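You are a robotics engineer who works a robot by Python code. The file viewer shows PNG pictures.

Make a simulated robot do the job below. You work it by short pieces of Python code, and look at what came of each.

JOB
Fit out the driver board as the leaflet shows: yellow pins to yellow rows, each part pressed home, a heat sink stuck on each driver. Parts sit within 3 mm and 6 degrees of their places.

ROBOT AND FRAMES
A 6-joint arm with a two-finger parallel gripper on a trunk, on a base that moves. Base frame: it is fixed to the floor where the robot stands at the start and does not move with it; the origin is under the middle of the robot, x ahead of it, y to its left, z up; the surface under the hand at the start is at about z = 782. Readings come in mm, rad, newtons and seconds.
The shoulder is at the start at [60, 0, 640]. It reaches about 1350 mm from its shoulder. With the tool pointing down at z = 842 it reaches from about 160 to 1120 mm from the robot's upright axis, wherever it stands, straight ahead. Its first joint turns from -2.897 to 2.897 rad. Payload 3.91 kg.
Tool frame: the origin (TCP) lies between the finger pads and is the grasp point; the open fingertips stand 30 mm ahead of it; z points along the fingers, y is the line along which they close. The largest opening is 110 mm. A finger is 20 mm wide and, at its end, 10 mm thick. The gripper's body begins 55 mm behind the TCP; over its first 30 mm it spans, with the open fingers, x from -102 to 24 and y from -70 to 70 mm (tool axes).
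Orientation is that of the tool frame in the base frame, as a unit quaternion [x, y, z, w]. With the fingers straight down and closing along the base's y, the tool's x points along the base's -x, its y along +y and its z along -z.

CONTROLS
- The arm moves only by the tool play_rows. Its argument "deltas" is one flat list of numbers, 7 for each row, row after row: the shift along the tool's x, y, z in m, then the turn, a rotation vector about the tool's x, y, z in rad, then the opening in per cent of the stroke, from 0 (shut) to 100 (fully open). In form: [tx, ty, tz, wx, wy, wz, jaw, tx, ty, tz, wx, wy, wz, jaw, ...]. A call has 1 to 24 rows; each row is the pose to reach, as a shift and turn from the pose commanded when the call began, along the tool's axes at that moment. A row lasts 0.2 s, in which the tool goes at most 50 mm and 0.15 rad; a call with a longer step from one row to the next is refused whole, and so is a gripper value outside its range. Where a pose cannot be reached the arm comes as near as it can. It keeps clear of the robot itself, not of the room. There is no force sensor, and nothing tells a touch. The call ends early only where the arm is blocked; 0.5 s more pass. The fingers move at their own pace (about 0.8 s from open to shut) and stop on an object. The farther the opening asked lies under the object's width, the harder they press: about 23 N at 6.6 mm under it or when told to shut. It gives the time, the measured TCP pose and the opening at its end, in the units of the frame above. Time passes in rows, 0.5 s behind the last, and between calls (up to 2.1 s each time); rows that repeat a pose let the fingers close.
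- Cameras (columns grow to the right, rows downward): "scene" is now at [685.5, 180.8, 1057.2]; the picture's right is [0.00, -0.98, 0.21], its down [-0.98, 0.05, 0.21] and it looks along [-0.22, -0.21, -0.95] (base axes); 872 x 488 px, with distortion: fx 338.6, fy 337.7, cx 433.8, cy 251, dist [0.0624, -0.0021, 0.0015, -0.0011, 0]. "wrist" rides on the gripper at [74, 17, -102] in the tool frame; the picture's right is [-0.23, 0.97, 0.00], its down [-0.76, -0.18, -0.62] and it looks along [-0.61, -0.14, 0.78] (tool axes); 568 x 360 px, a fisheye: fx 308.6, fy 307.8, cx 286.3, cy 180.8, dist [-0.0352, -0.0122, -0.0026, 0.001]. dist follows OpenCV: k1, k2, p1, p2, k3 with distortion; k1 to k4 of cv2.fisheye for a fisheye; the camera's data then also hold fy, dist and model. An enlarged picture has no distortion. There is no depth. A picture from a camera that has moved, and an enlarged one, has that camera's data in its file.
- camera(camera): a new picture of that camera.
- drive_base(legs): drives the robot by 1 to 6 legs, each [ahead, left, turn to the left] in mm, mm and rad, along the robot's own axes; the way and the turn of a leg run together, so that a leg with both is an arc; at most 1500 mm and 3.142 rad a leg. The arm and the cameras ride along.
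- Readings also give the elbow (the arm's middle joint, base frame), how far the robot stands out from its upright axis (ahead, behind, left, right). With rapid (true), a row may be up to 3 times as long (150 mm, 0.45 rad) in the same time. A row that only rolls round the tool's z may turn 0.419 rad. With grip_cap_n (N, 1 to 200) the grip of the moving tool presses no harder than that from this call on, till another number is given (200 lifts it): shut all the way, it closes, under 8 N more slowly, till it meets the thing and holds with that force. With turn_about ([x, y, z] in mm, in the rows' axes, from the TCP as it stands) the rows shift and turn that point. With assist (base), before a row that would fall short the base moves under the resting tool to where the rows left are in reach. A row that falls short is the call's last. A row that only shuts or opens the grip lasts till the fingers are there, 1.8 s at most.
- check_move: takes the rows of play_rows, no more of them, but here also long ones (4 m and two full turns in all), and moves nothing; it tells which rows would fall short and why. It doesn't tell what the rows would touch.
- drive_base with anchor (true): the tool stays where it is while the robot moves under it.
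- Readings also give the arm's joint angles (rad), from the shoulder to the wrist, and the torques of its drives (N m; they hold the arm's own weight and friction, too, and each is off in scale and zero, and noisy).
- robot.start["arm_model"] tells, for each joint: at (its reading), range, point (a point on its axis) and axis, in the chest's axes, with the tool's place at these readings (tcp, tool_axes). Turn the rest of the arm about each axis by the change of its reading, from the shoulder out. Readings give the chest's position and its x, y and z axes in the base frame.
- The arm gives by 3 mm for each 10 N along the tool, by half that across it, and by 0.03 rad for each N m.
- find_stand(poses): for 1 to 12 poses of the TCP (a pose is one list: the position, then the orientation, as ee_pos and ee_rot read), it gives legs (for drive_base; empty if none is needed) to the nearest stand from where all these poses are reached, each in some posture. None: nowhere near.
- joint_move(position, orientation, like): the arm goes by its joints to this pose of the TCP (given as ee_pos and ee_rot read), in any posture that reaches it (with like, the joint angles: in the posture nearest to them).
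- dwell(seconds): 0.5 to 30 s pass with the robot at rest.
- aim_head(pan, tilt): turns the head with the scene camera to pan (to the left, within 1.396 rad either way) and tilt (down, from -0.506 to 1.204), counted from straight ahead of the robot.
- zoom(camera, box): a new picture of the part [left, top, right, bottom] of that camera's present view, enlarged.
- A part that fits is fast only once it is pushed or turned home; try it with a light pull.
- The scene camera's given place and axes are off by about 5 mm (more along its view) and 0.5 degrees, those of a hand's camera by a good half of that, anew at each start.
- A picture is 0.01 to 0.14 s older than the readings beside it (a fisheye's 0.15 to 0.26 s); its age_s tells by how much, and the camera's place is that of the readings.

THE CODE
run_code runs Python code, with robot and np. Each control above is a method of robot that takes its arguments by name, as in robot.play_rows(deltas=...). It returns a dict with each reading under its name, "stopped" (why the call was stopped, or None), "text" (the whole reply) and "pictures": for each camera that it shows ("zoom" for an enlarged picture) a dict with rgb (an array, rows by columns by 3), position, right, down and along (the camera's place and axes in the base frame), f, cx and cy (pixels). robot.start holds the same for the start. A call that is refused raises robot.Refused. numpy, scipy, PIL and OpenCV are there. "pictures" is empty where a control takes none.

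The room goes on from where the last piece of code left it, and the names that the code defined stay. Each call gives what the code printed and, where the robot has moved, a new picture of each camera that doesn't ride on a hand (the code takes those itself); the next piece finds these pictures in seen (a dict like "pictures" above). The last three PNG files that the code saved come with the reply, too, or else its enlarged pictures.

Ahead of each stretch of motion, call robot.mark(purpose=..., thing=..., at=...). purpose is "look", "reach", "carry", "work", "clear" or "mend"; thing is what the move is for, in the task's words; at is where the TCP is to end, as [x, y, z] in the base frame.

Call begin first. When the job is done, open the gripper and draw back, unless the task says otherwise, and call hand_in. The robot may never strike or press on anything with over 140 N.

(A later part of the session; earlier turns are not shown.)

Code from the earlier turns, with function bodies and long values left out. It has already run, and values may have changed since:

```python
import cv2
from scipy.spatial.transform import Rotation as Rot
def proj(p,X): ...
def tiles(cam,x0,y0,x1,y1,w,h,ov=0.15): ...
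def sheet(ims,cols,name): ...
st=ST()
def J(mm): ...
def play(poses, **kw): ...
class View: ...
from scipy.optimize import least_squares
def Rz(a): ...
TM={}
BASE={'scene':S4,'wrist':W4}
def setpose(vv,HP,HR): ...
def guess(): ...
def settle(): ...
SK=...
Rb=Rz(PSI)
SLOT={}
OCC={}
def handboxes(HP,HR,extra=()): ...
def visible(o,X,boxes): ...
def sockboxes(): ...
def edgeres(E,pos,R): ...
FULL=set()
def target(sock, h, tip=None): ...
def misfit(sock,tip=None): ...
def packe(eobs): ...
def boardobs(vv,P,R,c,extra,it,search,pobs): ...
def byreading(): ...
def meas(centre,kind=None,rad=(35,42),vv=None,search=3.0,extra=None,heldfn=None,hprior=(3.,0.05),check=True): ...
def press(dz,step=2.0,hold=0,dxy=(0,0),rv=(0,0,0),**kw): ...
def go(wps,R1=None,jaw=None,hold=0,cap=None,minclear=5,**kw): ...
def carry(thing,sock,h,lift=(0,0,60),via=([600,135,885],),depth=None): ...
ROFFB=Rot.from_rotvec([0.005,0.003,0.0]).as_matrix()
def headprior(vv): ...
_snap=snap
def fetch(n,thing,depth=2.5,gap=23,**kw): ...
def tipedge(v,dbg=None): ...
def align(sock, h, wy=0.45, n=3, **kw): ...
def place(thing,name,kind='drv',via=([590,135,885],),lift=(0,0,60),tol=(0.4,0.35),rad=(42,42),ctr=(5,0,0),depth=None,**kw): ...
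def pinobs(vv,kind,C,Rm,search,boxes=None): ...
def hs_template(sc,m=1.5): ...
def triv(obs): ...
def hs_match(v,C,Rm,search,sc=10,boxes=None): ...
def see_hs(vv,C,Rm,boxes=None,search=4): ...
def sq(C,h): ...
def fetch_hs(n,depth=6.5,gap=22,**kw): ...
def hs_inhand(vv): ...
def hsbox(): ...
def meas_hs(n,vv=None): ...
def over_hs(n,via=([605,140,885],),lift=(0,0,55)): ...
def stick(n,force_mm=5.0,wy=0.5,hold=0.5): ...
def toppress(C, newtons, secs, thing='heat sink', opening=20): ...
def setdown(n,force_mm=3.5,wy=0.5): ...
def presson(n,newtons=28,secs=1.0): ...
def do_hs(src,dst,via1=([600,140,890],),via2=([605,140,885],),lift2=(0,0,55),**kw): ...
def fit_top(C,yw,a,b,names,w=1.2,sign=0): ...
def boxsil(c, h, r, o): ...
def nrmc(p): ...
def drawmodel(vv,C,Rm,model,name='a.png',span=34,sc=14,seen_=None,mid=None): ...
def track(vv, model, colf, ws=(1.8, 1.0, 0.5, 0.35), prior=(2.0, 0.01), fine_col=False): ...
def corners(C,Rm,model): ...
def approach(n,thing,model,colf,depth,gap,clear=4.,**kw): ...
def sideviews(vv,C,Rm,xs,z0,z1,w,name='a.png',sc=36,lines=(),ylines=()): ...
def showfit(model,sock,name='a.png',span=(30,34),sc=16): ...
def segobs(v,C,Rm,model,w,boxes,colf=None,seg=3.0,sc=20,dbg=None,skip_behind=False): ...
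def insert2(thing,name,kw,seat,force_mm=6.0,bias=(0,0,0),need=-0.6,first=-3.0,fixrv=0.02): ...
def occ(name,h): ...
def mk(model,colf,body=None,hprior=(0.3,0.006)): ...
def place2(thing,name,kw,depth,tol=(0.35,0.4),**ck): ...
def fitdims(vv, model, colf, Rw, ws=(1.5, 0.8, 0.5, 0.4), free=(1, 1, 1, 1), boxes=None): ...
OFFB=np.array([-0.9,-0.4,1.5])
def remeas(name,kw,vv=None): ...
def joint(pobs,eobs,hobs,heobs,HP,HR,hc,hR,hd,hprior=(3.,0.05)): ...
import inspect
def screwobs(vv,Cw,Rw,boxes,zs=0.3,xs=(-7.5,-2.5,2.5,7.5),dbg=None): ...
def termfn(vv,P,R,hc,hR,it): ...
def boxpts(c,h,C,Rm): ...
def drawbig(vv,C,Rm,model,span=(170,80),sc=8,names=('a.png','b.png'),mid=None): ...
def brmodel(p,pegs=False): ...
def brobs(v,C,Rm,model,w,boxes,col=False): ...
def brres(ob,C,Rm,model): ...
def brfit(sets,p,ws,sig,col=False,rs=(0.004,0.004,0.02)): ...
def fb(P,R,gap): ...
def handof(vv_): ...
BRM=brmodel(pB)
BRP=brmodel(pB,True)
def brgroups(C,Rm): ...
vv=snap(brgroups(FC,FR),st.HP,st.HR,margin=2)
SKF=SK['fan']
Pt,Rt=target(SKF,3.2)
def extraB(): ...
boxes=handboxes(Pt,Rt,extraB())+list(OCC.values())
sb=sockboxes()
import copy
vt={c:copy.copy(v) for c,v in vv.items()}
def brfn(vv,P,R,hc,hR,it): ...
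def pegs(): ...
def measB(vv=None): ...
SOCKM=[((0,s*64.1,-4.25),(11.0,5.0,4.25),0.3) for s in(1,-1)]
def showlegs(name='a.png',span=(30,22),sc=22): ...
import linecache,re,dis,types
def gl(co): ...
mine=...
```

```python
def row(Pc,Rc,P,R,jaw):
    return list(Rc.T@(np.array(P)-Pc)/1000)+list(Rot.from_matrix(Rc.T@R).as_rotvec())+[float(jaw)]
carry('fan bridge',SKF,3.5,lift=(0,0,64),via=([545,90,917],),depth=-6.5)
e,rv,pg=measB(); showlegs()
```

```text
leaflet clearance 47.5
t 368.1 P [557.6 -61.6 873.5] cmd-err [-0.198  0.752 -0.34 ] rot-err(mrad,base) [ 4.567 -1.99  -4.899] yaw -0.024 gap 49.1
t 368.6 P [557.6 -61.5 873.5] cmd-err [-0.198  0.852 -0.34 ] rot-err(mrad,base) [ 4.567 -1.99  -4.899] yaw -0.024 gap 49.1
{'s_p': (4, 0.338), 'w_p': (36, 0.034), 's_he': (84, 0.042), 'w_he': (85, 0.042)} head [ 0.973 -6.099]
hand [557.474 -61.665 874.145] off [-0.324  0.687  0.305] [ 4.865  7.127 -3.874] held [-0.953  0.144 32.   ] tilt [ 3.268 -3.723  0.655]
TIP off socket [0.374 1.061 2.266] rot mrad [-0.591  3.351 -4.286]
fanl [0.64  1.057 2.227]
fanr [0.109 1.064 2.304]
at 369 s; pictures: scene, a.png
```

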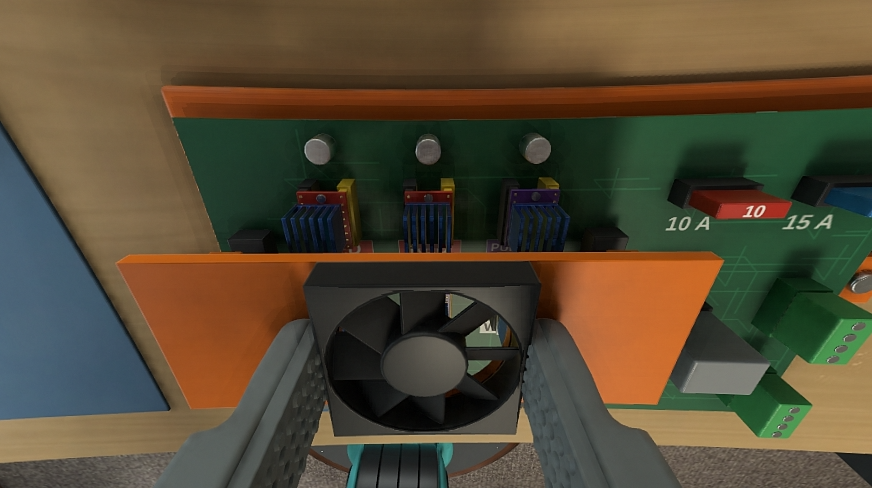

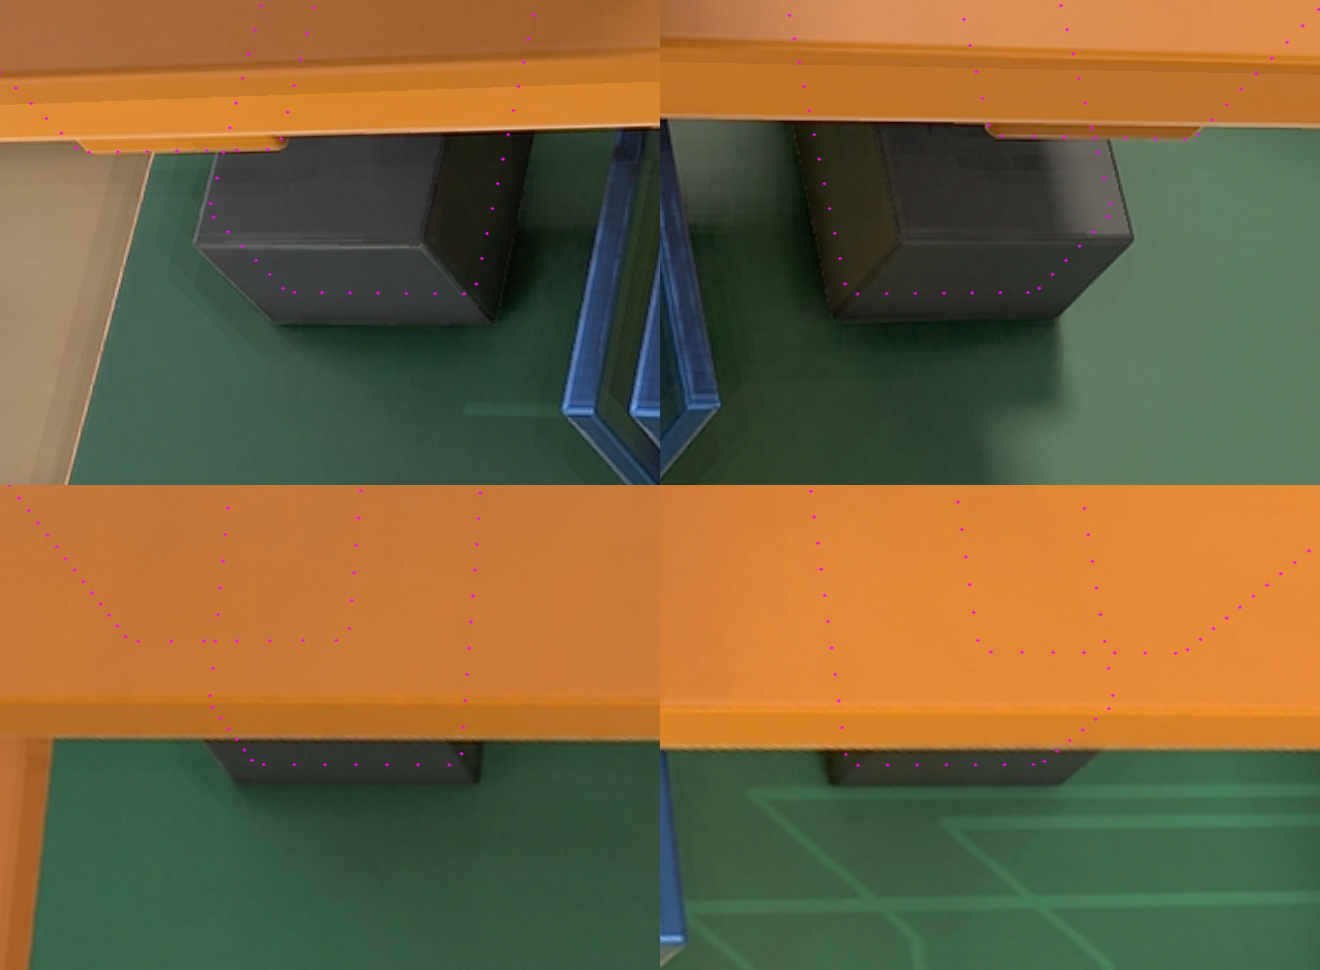

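```python
def sockmodel(p): return [((0,s*p[2],-p[3]/2),(p[0],p[1],p[3]/2),0.12) for s in(1,-1)]
def sockfit(p,free=True,ws=(0.9,0.5,0.4),verbose=True):
    vv=st.vv; P,R=st.HP,st.HR; Cw,Rw=P+R@st.hc,R@st.hR
    bx=[(Cw+Rw@np.array(c,float),Rw,np.array(h)+0.3) for c,h,r in BRP]+list(OCC.values())
    C,Rm=SKF.copy(),Rb.copy(); p=np.array(p,float); pp0=p.copy()
    for w in ws:
        ob=[]; cams=[]
        for cam,v in vv.items():
            for M,n,q,Z in segobs(v,C,Rm,sockmodel(p),w,bx,None,seg=1.5,sc=16):
                k=int(np.argmax(abs(np.cross(n,Z)))); bi=0 if M[1]>0 else 1; sg=np.sign(M-np.array(sockmodel(p)[bi][0])); sg[k]=0
                ob.append((v.pos.copy(),v.R@q,bi,k,sg,n,M)); cams.append(cam[0])
        def un(x): return C+x[:3],Rot.from_rotvec(x[3:6]/100).as_matrix()@Rm,p+x[6:10]
        def res(x):
            C_,R_,p_=un(x)
            return np.r_[brres(ob,C_,R_,sockmodel(p_))/0.08,(C_-SKF)/1.0,Rot.from_matrix(R_@Rb.T).as_rotvec()/[0.002,0.002,0.005],(p_-pp0)/(np.array([0.5,0.5,0.15,0.05]) if free else 0.002)]
        s=least_squares(res,np.zeros(10),loss='soft_l1'); s=least_squares(res,s.x,loss='cauchy',f_scale=2.); C,Rm,p=un(s.x)
    r=brres(ob,C,Rm,sockmodel(p))
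    print('sockets',Rb.T@(C-SKF),Rot.from_matrix(Rm@Rb.T).as_rotvec()*1000,p,len(r),np.median(abs(r)).round(3))
    if verbose:
        g={}
        for o,c,x in zip(ob,cams,r): g.setdefault((c,o[2],o[3],tuple(int(a) for a in o[4])),[]).append(x)
        for k_,x in g.items(): print('  ',k_,len(x),np.median(x).round(3))
    out=np.array([Rb.T@(Cw+Rw@[0,s*64.1,st.tip[2]]-(C+Rm@[0,s*64.1,0])) for s in(1,-1)]); print('pegs direct',out)
    return p,out
pS,pg2=sockfit([12.2,5.75,64.1,8.5])
SOCKM=sockmodel(pS); showlegs()
```

```text
sockets [ 0.177 -0.112 -0.655] [-1.076  0.144 -0.769] [11.943  5.923 64.156  8.513] 59 0.029
   ('s', 0, 0, (0, -1, -1)) 4 -0.019
   ('s', 0, 0, (0, 1, 1)) 2 0.007
   ('s', 0, 1, (1, 0, -1)) 7 0.05
   ('s', 0, 2, (1, 1, 0)) 5 -0.083
   ('s', 1, 0, (0, -1, 1)) 2 0.02
   ('s', 1, 0, (0, 1, -1)) 6 -0.022
   ('s', 1, 1, (1, 0, -1)) 8 -0.009
   ('s', 1, 2, (1, -1, 0)) 6 0.005
   ('w', 0, 1, (-1, 0, -1)) 7 -0.041
   ('w', 0, 2, (-1, 1, 0)) 2 0.043
   ('w', 1, 1, (-1, 0, -1)) 9 0.004
   ('w', 1, 2, (-1, -1, 0)) 1 -0.025
pegs direct [[ 0.423  1.172  2.952]
 [-0.028  1.173  2.89 ]]
at 369 s; pictures: a.png
```

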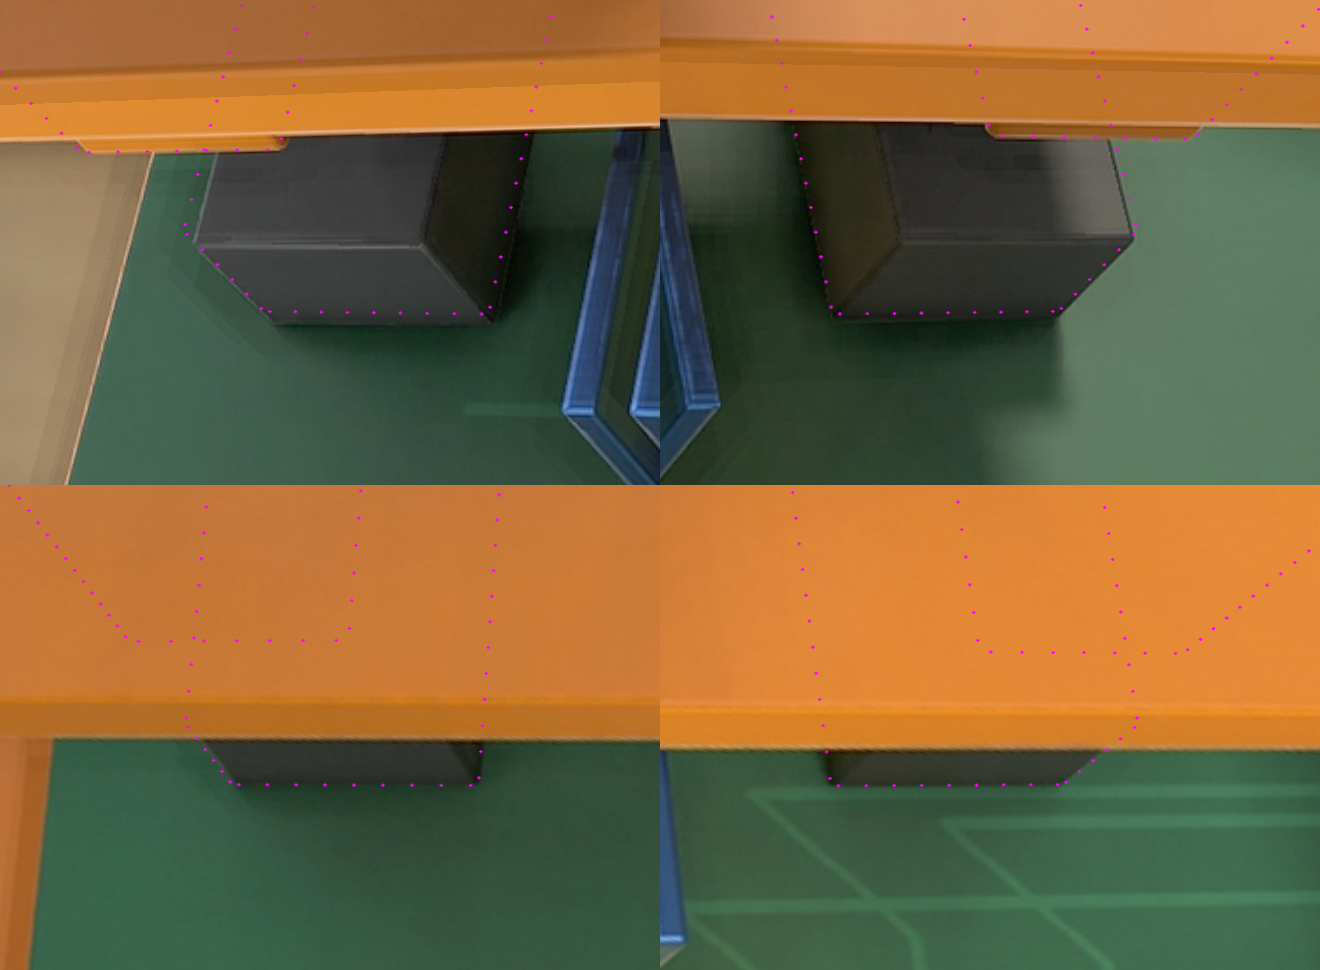

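```python
SOCKM=sockmodel([11.96,5.95,64.15,8.5])
if '_boardobs' not in globals(): _boardobs=boardobs
def boardobs(vv,P,R,c,extra,it,search,pobs):
    pobs,eobs=_boardobs(vv,P,R,c,extra,it,search,pobs)
    if getattr(st,'fansock',False) and it>0:
        bx=handboxes(P,R,extra)+list(OCC.values())
        for cam,v in vv.items():
            eobs.setdefault(cam,[])
            eobs[cam]+=[(SKF+Rb@M,Rb@n,q,Rb@Z) for M,n,q,Z in segobs(v,SKF,Rb,SOCKM,[0,0.9,0.5,0.4][it],bx,None,seg=1.5,sc=16)]
    return pobs,eobs
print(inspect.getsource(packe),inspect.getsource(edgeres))
st.fansock=True; FULL.add('fan')
e,rv,pg=measB(st.vv); e,rv,pg=measB(st.vv); sockfit([11.96,5.95,64.15,8.5],free=False,verbose=False); showlegs()
```

```text
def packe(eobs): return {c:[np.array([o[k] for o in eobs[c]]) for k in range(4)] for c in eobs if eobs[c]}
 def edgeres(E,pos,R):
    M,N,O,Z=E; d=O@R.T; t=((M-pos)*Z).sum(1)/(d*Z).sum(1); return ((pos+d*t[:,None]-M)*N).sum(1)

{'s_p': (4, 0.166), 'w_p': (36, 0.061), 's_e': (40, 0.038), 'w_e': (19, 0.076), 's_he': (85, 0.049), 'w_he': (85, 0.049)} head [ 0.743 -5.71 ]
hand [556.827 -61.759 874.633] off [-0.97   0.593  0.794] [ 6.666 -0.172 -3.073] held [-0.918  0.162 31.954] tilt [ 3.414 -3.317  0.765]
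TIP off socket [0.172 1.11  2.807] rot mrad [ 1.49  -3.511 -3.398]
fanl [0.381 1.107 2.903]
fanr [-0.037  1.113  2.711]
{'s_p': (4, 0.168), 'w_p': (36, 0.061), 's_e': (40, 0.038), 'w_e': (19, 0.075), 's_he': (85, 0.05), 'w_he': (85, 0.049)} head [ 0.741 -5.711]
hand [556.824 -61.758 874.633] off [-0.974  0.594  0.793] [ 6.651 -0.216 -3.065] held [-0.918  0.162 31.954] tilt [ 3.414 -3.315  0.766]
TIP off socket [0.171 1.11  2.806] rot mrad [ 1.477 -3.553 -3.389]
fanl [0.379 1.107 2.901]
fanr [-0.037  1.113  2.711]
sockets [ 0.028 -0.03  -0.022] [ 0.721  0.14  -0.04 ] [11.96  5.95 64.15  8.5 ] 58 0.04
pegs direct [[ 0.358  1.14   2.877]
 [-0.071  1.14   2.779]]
at 369 s; pictures: a.png
```

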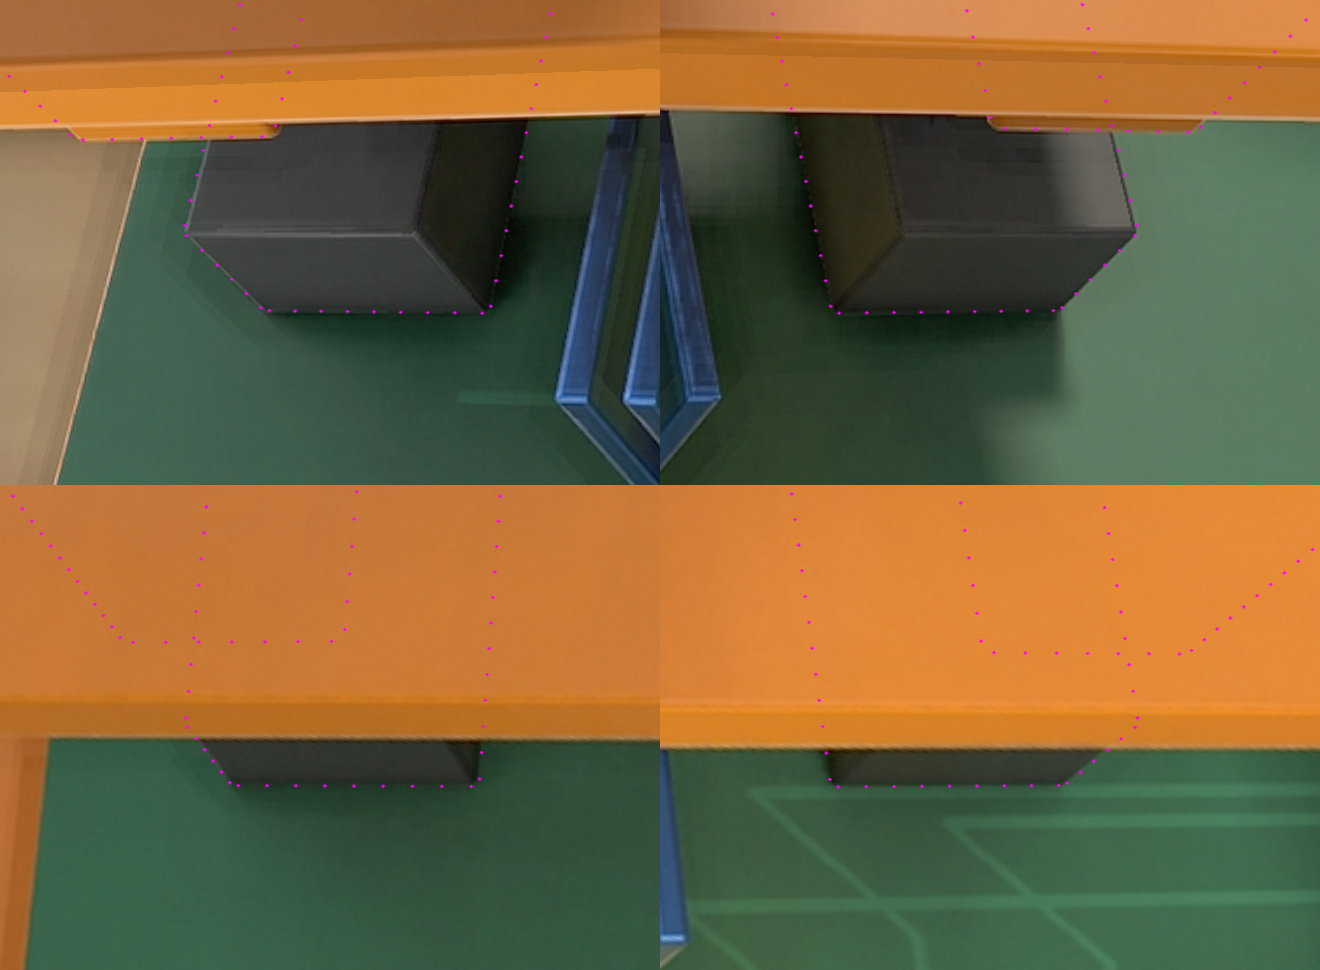

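```python
align(SKF,0.7,fixrot=(0.02,0.02,0.002),wy=0.8); e,rv,pg=measB(); sockfit([11.96,5.95,64.15,8.5],free=False,verbose=False); showlegs()
```

```text
shift [-0.156 -0.951 -2.106] turn [0.    0.    3.389]
t 369.9 P [558.2 -64.1 874.3] cmd-err [ 0.558 -0.797  2.566] rot-err(mrad,base) [2.586 0.076 1.702] yaw -0.014 gap 49.1
{'s_p': (4, 0.138), 'w_p': (36, 0.07), 's_e': (39, 0.022), 'w_e': (17, 0.028), 's_he': (85, 0.039), 'w_he': (84, 0.042)} head [ 0.686 -5.652]
hand [556.682 -62.957 873.367] off [-0.96   0.346  1.633] [7.196 1.009 2.365] held [-0.922  0.163 31.969] tilt [ 3.08  -3.151  0.898]
TIP off socket [-0.032 -0.058  1.523] rot mrad [ 1.682 -2.19   5.563]
fanl [-0.398 -0.061  1.631]
fanr [ 0.333 -0.054  1.416]
sockets [ 0.026 -0.018  0.003] [ 0.39   0.413 -0.225] [11.96  5.95 64.15  8.5 ] 56 0.023
pegs direct [[-0.43  -0.041  1.603]
 [ 0.313 -0.039  1.437]]
at 370 s; pictures: scene, a.png
```

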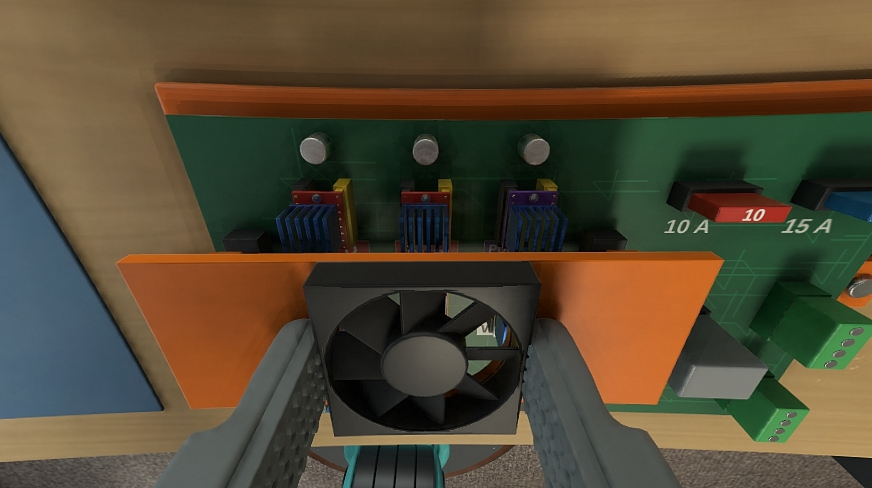

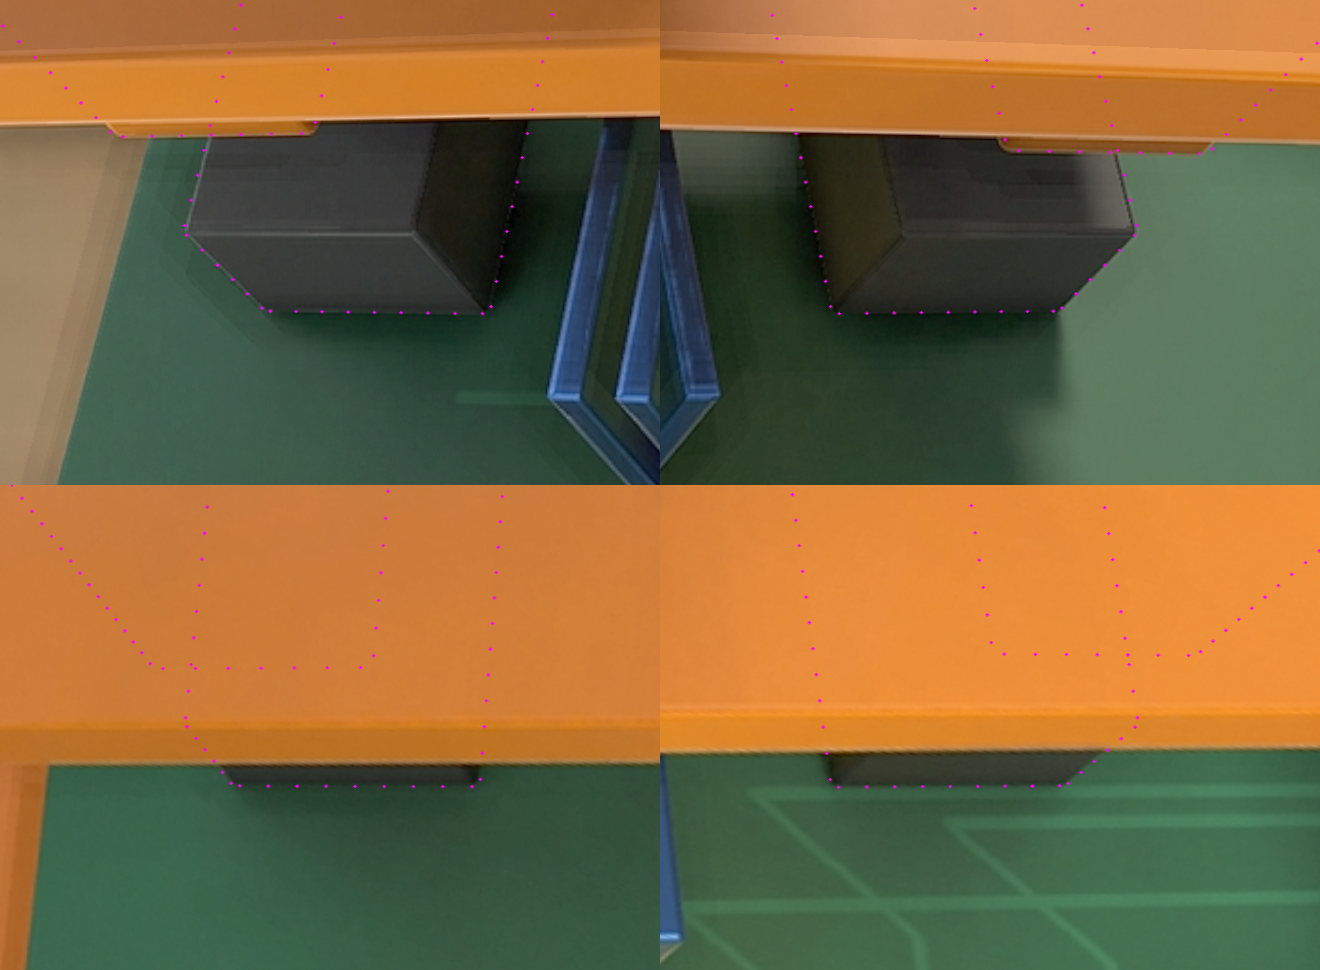

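```python
robot.mark(purpose='work',thing='fan bridge',at=[float(x) for x in target(SKF,-6.5)[0]])
R1=Rz(-0.004)@st.Rc; P0_=st.Pc.copy()
play([(P0_+[0.0,0.0,-0.4],R1,0.)]+[(P0_+[0.0,0.0,-dz],R1,0.) for dz in(1.8,3.4,5.0)]); settle(); byreading()
e,rv,pg=measB(); print('give',st.off[2]-1.9); sockfit([11.96,5.95,64.15,8.5],free=False,verbose=False); showlegs()
```

```text
t 371.4 P [557.8 -63.4 867.5] cmd-err [ 0.158 -0.097  0.766] rot-err(mrad,base) [ 2.547 -3.954 -0.28 ] yaw -0.02 gap 49.1
{'s_p': (4, 0.129), 'w_p': (36, 0.065), 's_e': (33, 0.018), 's_he': (84, 0.049), 'w_he': (85, 0.045)} head [ 0.816 -5.626]
hand [556.162 -63.295 869.149] off [-1.48   0.008  2.415] [ 8.231 -3.005  0.334] held [-0.913  0.153 31.944] tilt [ 3.455 -3.947  0.962]
TIP off socket [-0.258 -0.333 -2.665] rot mrad [ 3.153 -6.95  -0.415]
fanl [-0.241 -0.336 -2.463]
fanr [-0.275 -0.331 -2.867]
give 0.5149060244285466
sockets [-0.034 -0.015 -0.092] [-0.394 -0.04   0.35 ] [11.96  5.95 64.15  8.5 ] 33 0.017
pegs direct [[-0.175 -0.319 -2.346]
 [-0.272 -0.318 -2.8  ]]
at 371 s; pictures: scene, a.png
```

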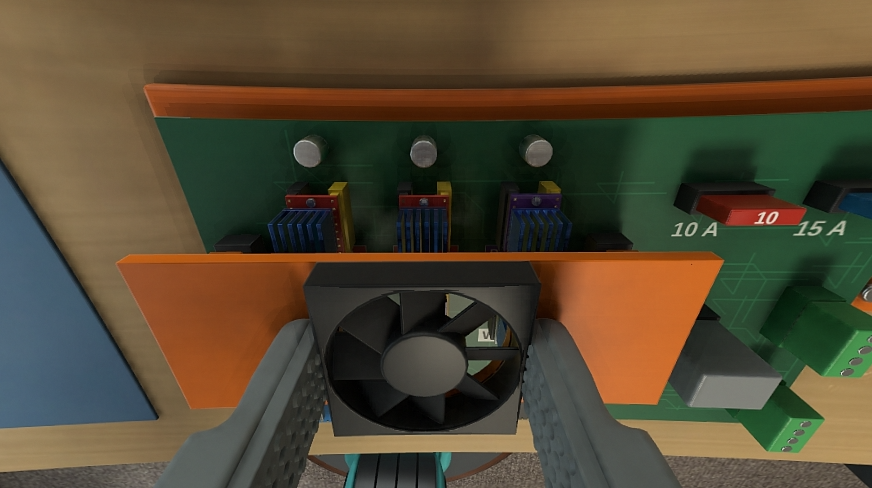

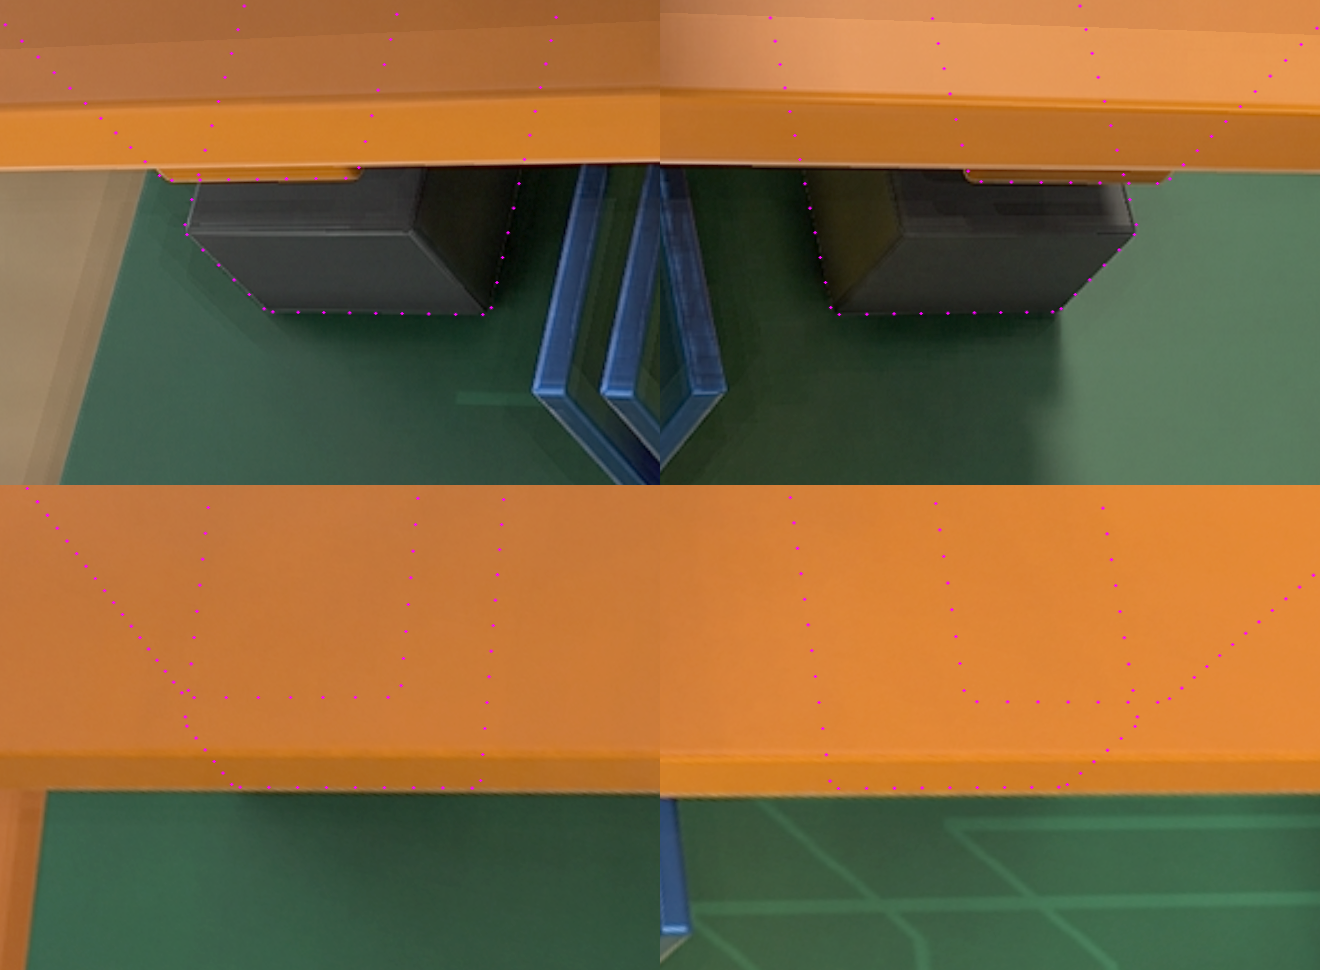

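```python
press(10.8,step=1.8,dxy=(0.15,0.15),rv=(-0.003,0.003,0)); settle(); byreading(); print(st.r['joint torques'])
e,rv,pg=measB(); print('give',st.off[2]-1.9); sockfit([11.96,5.95,64.15,8.5],free=False,verbose=False); showlegs()
```

```text
t 373.4 P [558.1 -63.  866.2] cmd-err [ 0.212  0.057 10.263] rot-err(mrad,base) [ 5.563 -4.966 -2.29 ] yaw -0.022 gap 49.1
[-1.73, -6.77, -1.31, -12.58, 0.86, 0.03, 0.09]
{'s_p': (4, 0.144), 'w_p': (37, 0.063), 's_e': (28, 0.017), 's_he': (86, 0.047), 'w_he': (84, 0.047)} head [ 0.729 -5.714]
hand [556.768 -62.841 865.612] off [-1.119  0.216  9.675] [ 9.492 -2.309 -0.015] held [-0.92   0.132 31.956] tilt [ 3.227 -2.667  1.301]
TIP off socket [ 0.054 -0.02  -6.218] rot mrad [ 1.118 -2.005 -0.403]
fanl [ 0.071 -0.023 -6.146]
fanr [ 0.037 -0.018 -6.29 ]
give 7.774667752533537
sockets [-0.036 -0.009 -0.103] [-0.522 -0.239  0.247] [11.96  5.95 64.15  8.5 ] 29 0.017
pegs direct [[ 0.132 -0.012 -6.01 ]
 [ 0.049 -0.012 -6.22 ]]
at 373 s; pictures: scene, a.png
```

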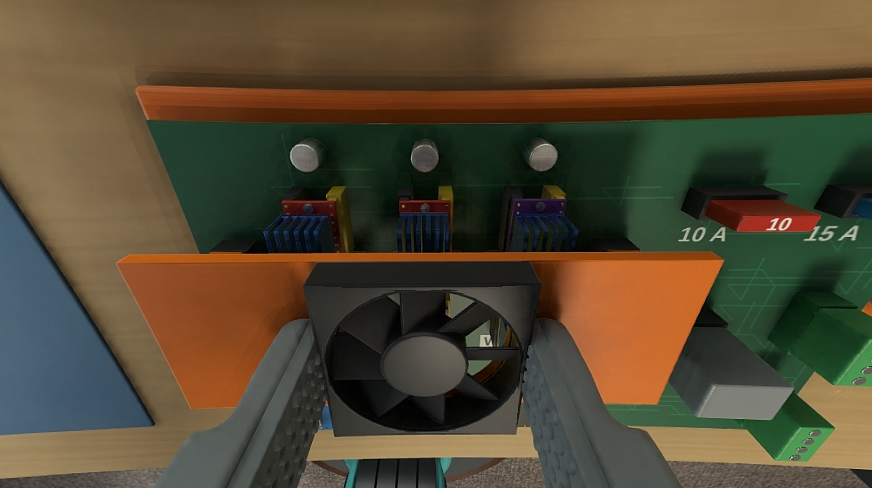

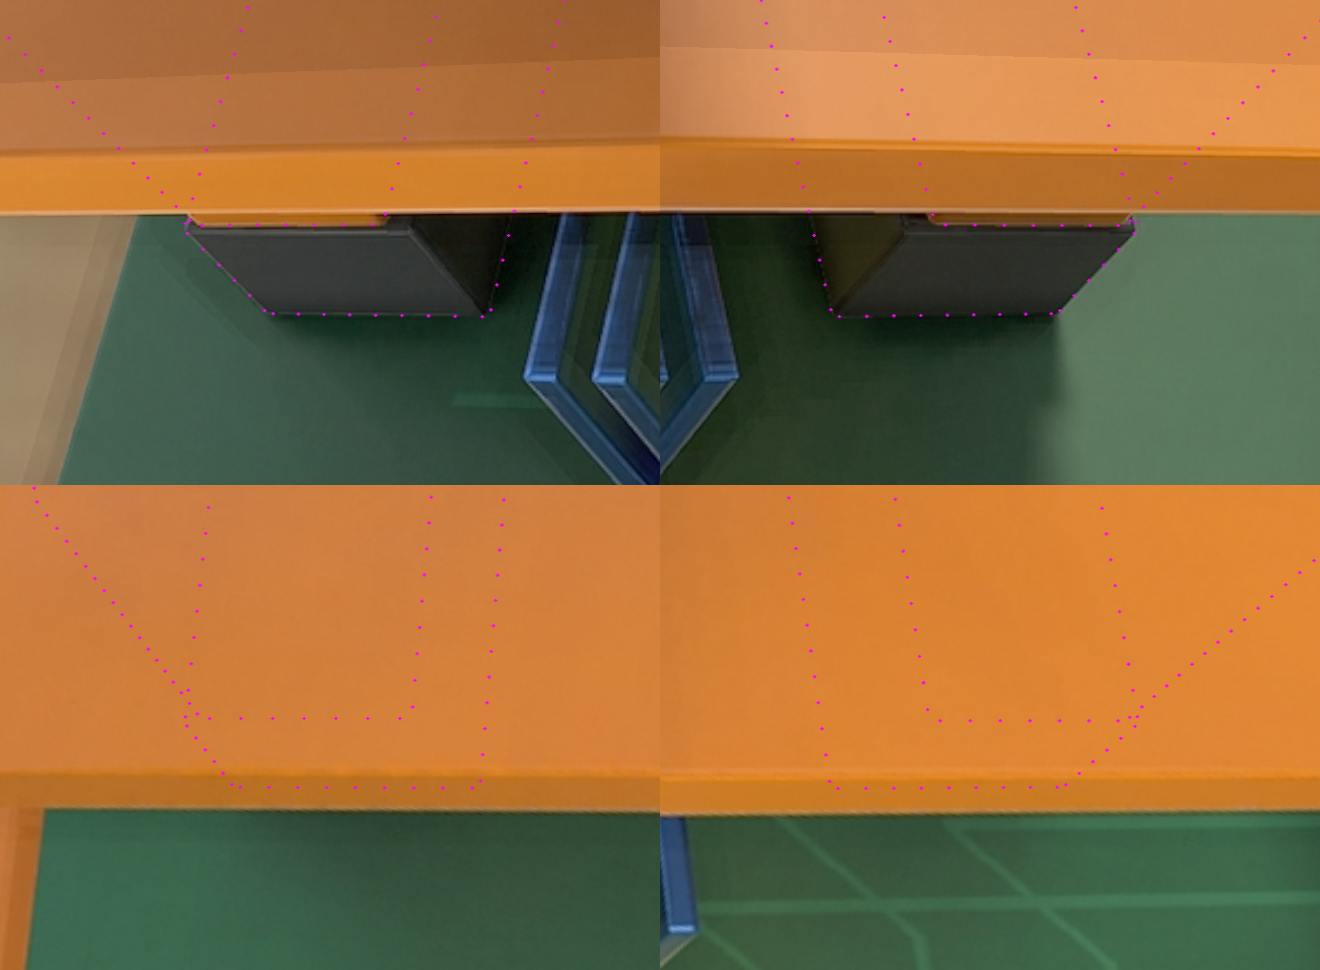

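```python
pg_prev=pg.copy()
press(4.0,step=2.0); settle(); byreading(); print(st.r['joint torques'])
st.href=None
e,rv,pg=measB(); e,rv,pg=measB(st.vv); print('give',st.off[2]-1.9,pg-pg_prev); sockfit([11.96,5.95,64.15,8.5],free=False,verbose=False); showlegs()
```

```text
t 374.5 P [558.  -62.8 865.8] cmd-err [ 0.112  0.257 13.863] rot-err(mrad,base) [-0.433 -4.896 -0.281] yaw -0.02 gap 49.0
[-1.66, -3.69, -1.79, -7.09, 0.86, 0.87, 0.04]
{'s_p': (4, 0.137), 'w_p': (37, 0.059), 's_e': (29, 0.036), 's_he': (80, 0.039), 'w_he': (85, 0.043)} head [ 1.009 -5.399]
hand [556.689 -62.722 865.197] off [-1.199  0.335 13.26 ] [ 5.353 -5.679 -0.79 ] held [-0.849  0.138 31.516] tilt [8.547 1.289 1.978]
TIP off socket [-0.008  0.019 -6.189] rot mrad [ 2.366 -1.494 -0.521]
fanl [ 0.016  0.016 -6.038]
fanr [-0.033  0.022 -6.341]
{'s_p': (4, 0.136), 'w_p': (37, 0.057), 's_e': (29, 0.036), 's_he': (80, 0.039), 'w_he': (85, 0.043)} head [ 1.013 -5.401]
hand [556.69  -62.723 865.199] off [-1.198  0.334 13.262] [ 5.374 -5.671 -0.796] held [-0.849  0.138 31.516] tilt [8.542 1.289 1.976]
TIP off socket [-0.008  0.019 -6.187] rot mrad [ 2.382 -1.486 -0.528]
fanl [ 0.017  0.016 -6.035]
fanr [-0.032  0.022 -6.34 ]
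give 11.36224593651898 [[-0.054  0.039  0.112]
 [-0.07   0.039 -0.05 ]]
sockets [ 0.009  0.046 -0.035] [-0.418 -0.297  0.466] [11.96  5.95 64.15  8.5 ] 29 0.038
pegs direct [[ 0.047 -0.027 -5.974]
 [-0.081 -0.027 -6.332]]
at 374 s; pictures: scene, a.png
```

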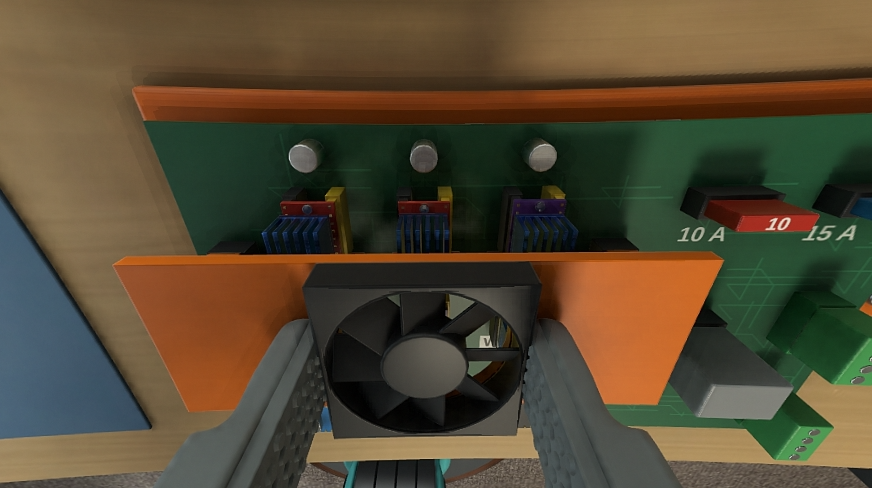

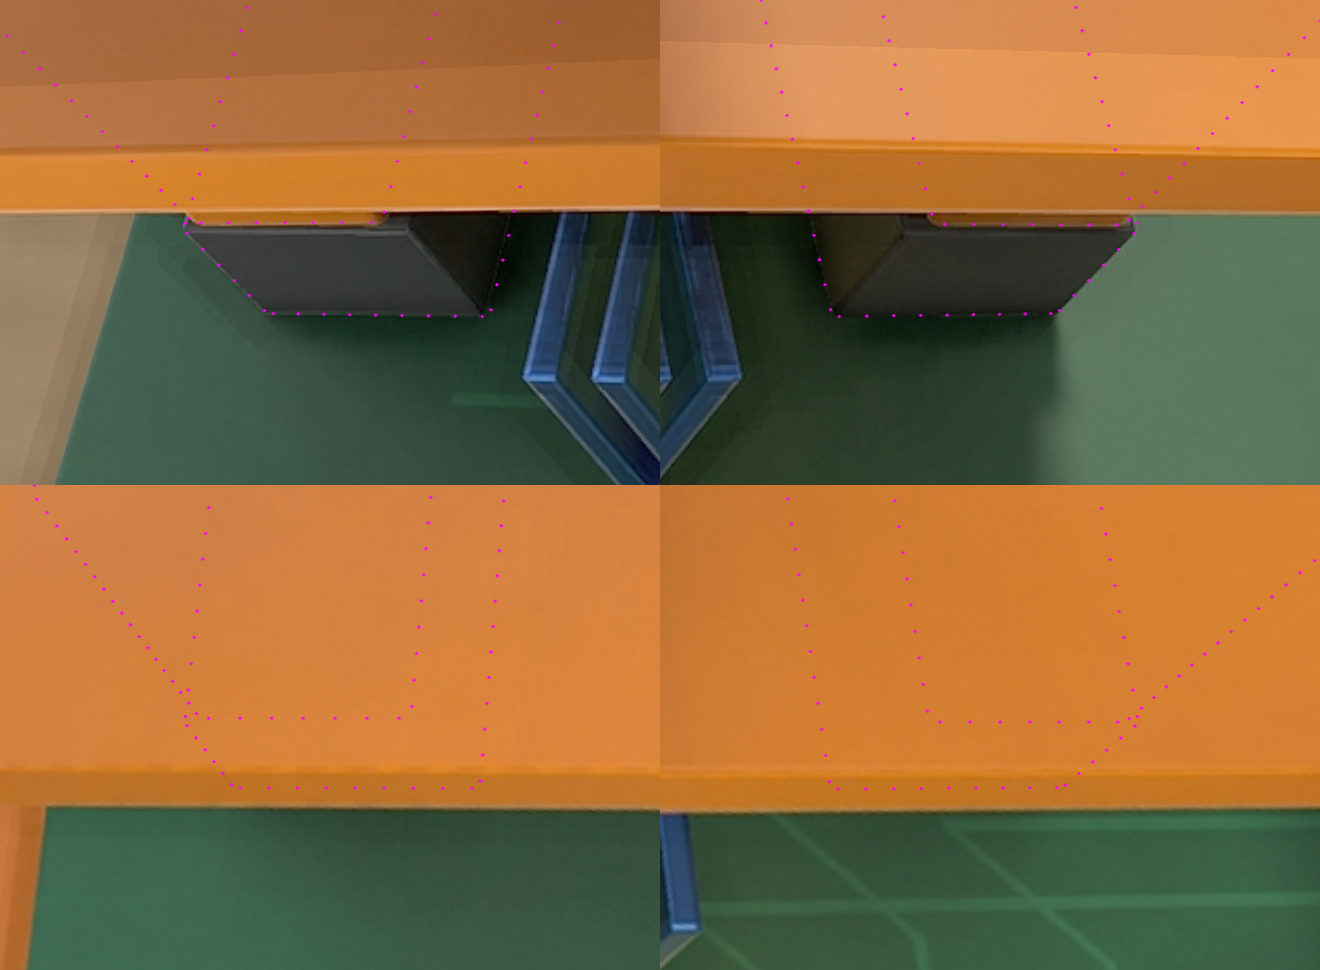

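```python
v=st.vv['scene']; ims=[]
vz=View('scene','scene',BASE['scene'],[]); vz.pos,vz.R=v.pos,v.R
for s in(1,-1):
    X=SKF+Rb@[12,s*64.1,-2]; q=proj(v.pic(BASE['scene']),X[None])[0]
    vz.tiles+=tiles('scene',q[0]-60,q[1]-30,q[0]+60,q[1]+30,145,81,ov=0.08)
for s in(1,-1):
    # rectify on the plane of the front faces (x=12): u = -y, v = -z
    O=SKF+Rb@[11.96,s*64.1+9,3]; sc=50
    im,ok=vz.rect(O,-Rb[:,1],-Rb[:,2],18,13,sc); im=np.ascontiguousarray(np.clip((im/255.)**0.6*255,0,255).astype(np.uint8))
    for u in(-6,-5,5,6): cv2.line(im,(int((9+u)*sc),0),(int((9+u)*sc),20),(255,0,255),1)
    for z in(0,8.5): cv2.line(im,(0,int((3+z)*sc)),(40,int((3+z)*sc)),(255,0,255),1); cv2.line(im,(860,int((3+z)*sc)),(900,int((3+z)*sc)),(255,0,255),1)
    ims.append(im)
sheet(ims,2,'a.png')
```

```text
at 374 s; pictures: a.png
```

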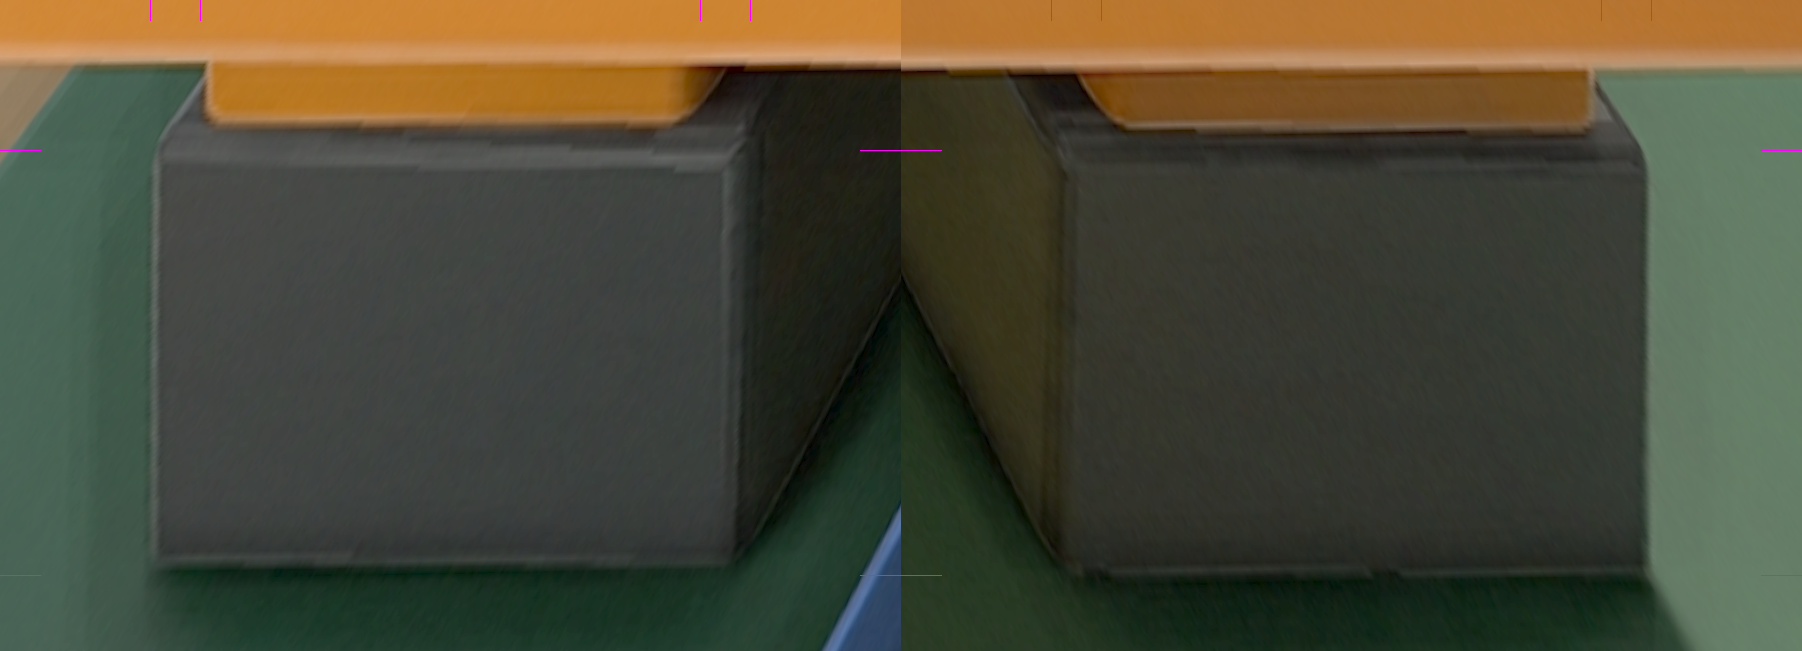

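```python
def hsview(vv,name):
    ims=[]
    for cam,ks,sx in(('scene',('hsd00','hsd01','hsd02'),1),('wrist',('hsd10','hsd11','hsd12'),-1)):
        for k_ in ks:
            c_,Rm_,h_=OCC[k_]
            drawmodel({cam:vv[cam]},c_,Rm_,[((0,0,0),(7.,7.,6.),0.1)],name='tmp.png',span=(28,24),sc=15,mid=c_+[sx*5,0,0]); ims.append(cv2.imread('tmp.png')[:,:28*15,::-1])
    import os; os.remove('tmp.png'); sheet(ims,3,name)
hsview(st.vv,'b.png')
Pend=np.array([480.,-85.,985.])
robot.mark(purpose='clear',thing='fan bridge',at=[float(x) for x in Pend])
Pu=st.Pc+[0,0,10.6]
play([(st.Pc+(Pu-st.Pc)*k_/3,st.Rc,st.jaw) for k_ in(1,2,3)]+[(Pu,st.Rc,J(66))])
st.off=OFFB.copy(); st.roff=ROFFB.copy()
go([st.Pc+[0,0,60],Pend],st.Rc,100.,rad=35,jaw_span=(0.25,0.9),vend=2.0); settle()
r=robot.camera(camera='wrist'); from PIL import Image
Image.fromarray(r['pictures']['wrist']['rgb']).resize((1136,720),Image.LANCZOS).save('a.png')
```

```text
leaflet clearance 46.7
t 377.4 P [480.4 -85.5 985.9] cmd-err [ 0.4 -0.5  0.9] rot-err(mrad,base) [ 1.586 -2.916 -0.296] yaw -0.02 gap 110.1
t 377.9 P [480.4 -85.5 985.8] cmd-err [ 0.4 -0.5  0.8] rot-err(mrad,base) [ 1.603 -0.927 -2.307] yaw -0.022 gap 110.1
at 378 s; pictures: scene, b.png, a.png
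```

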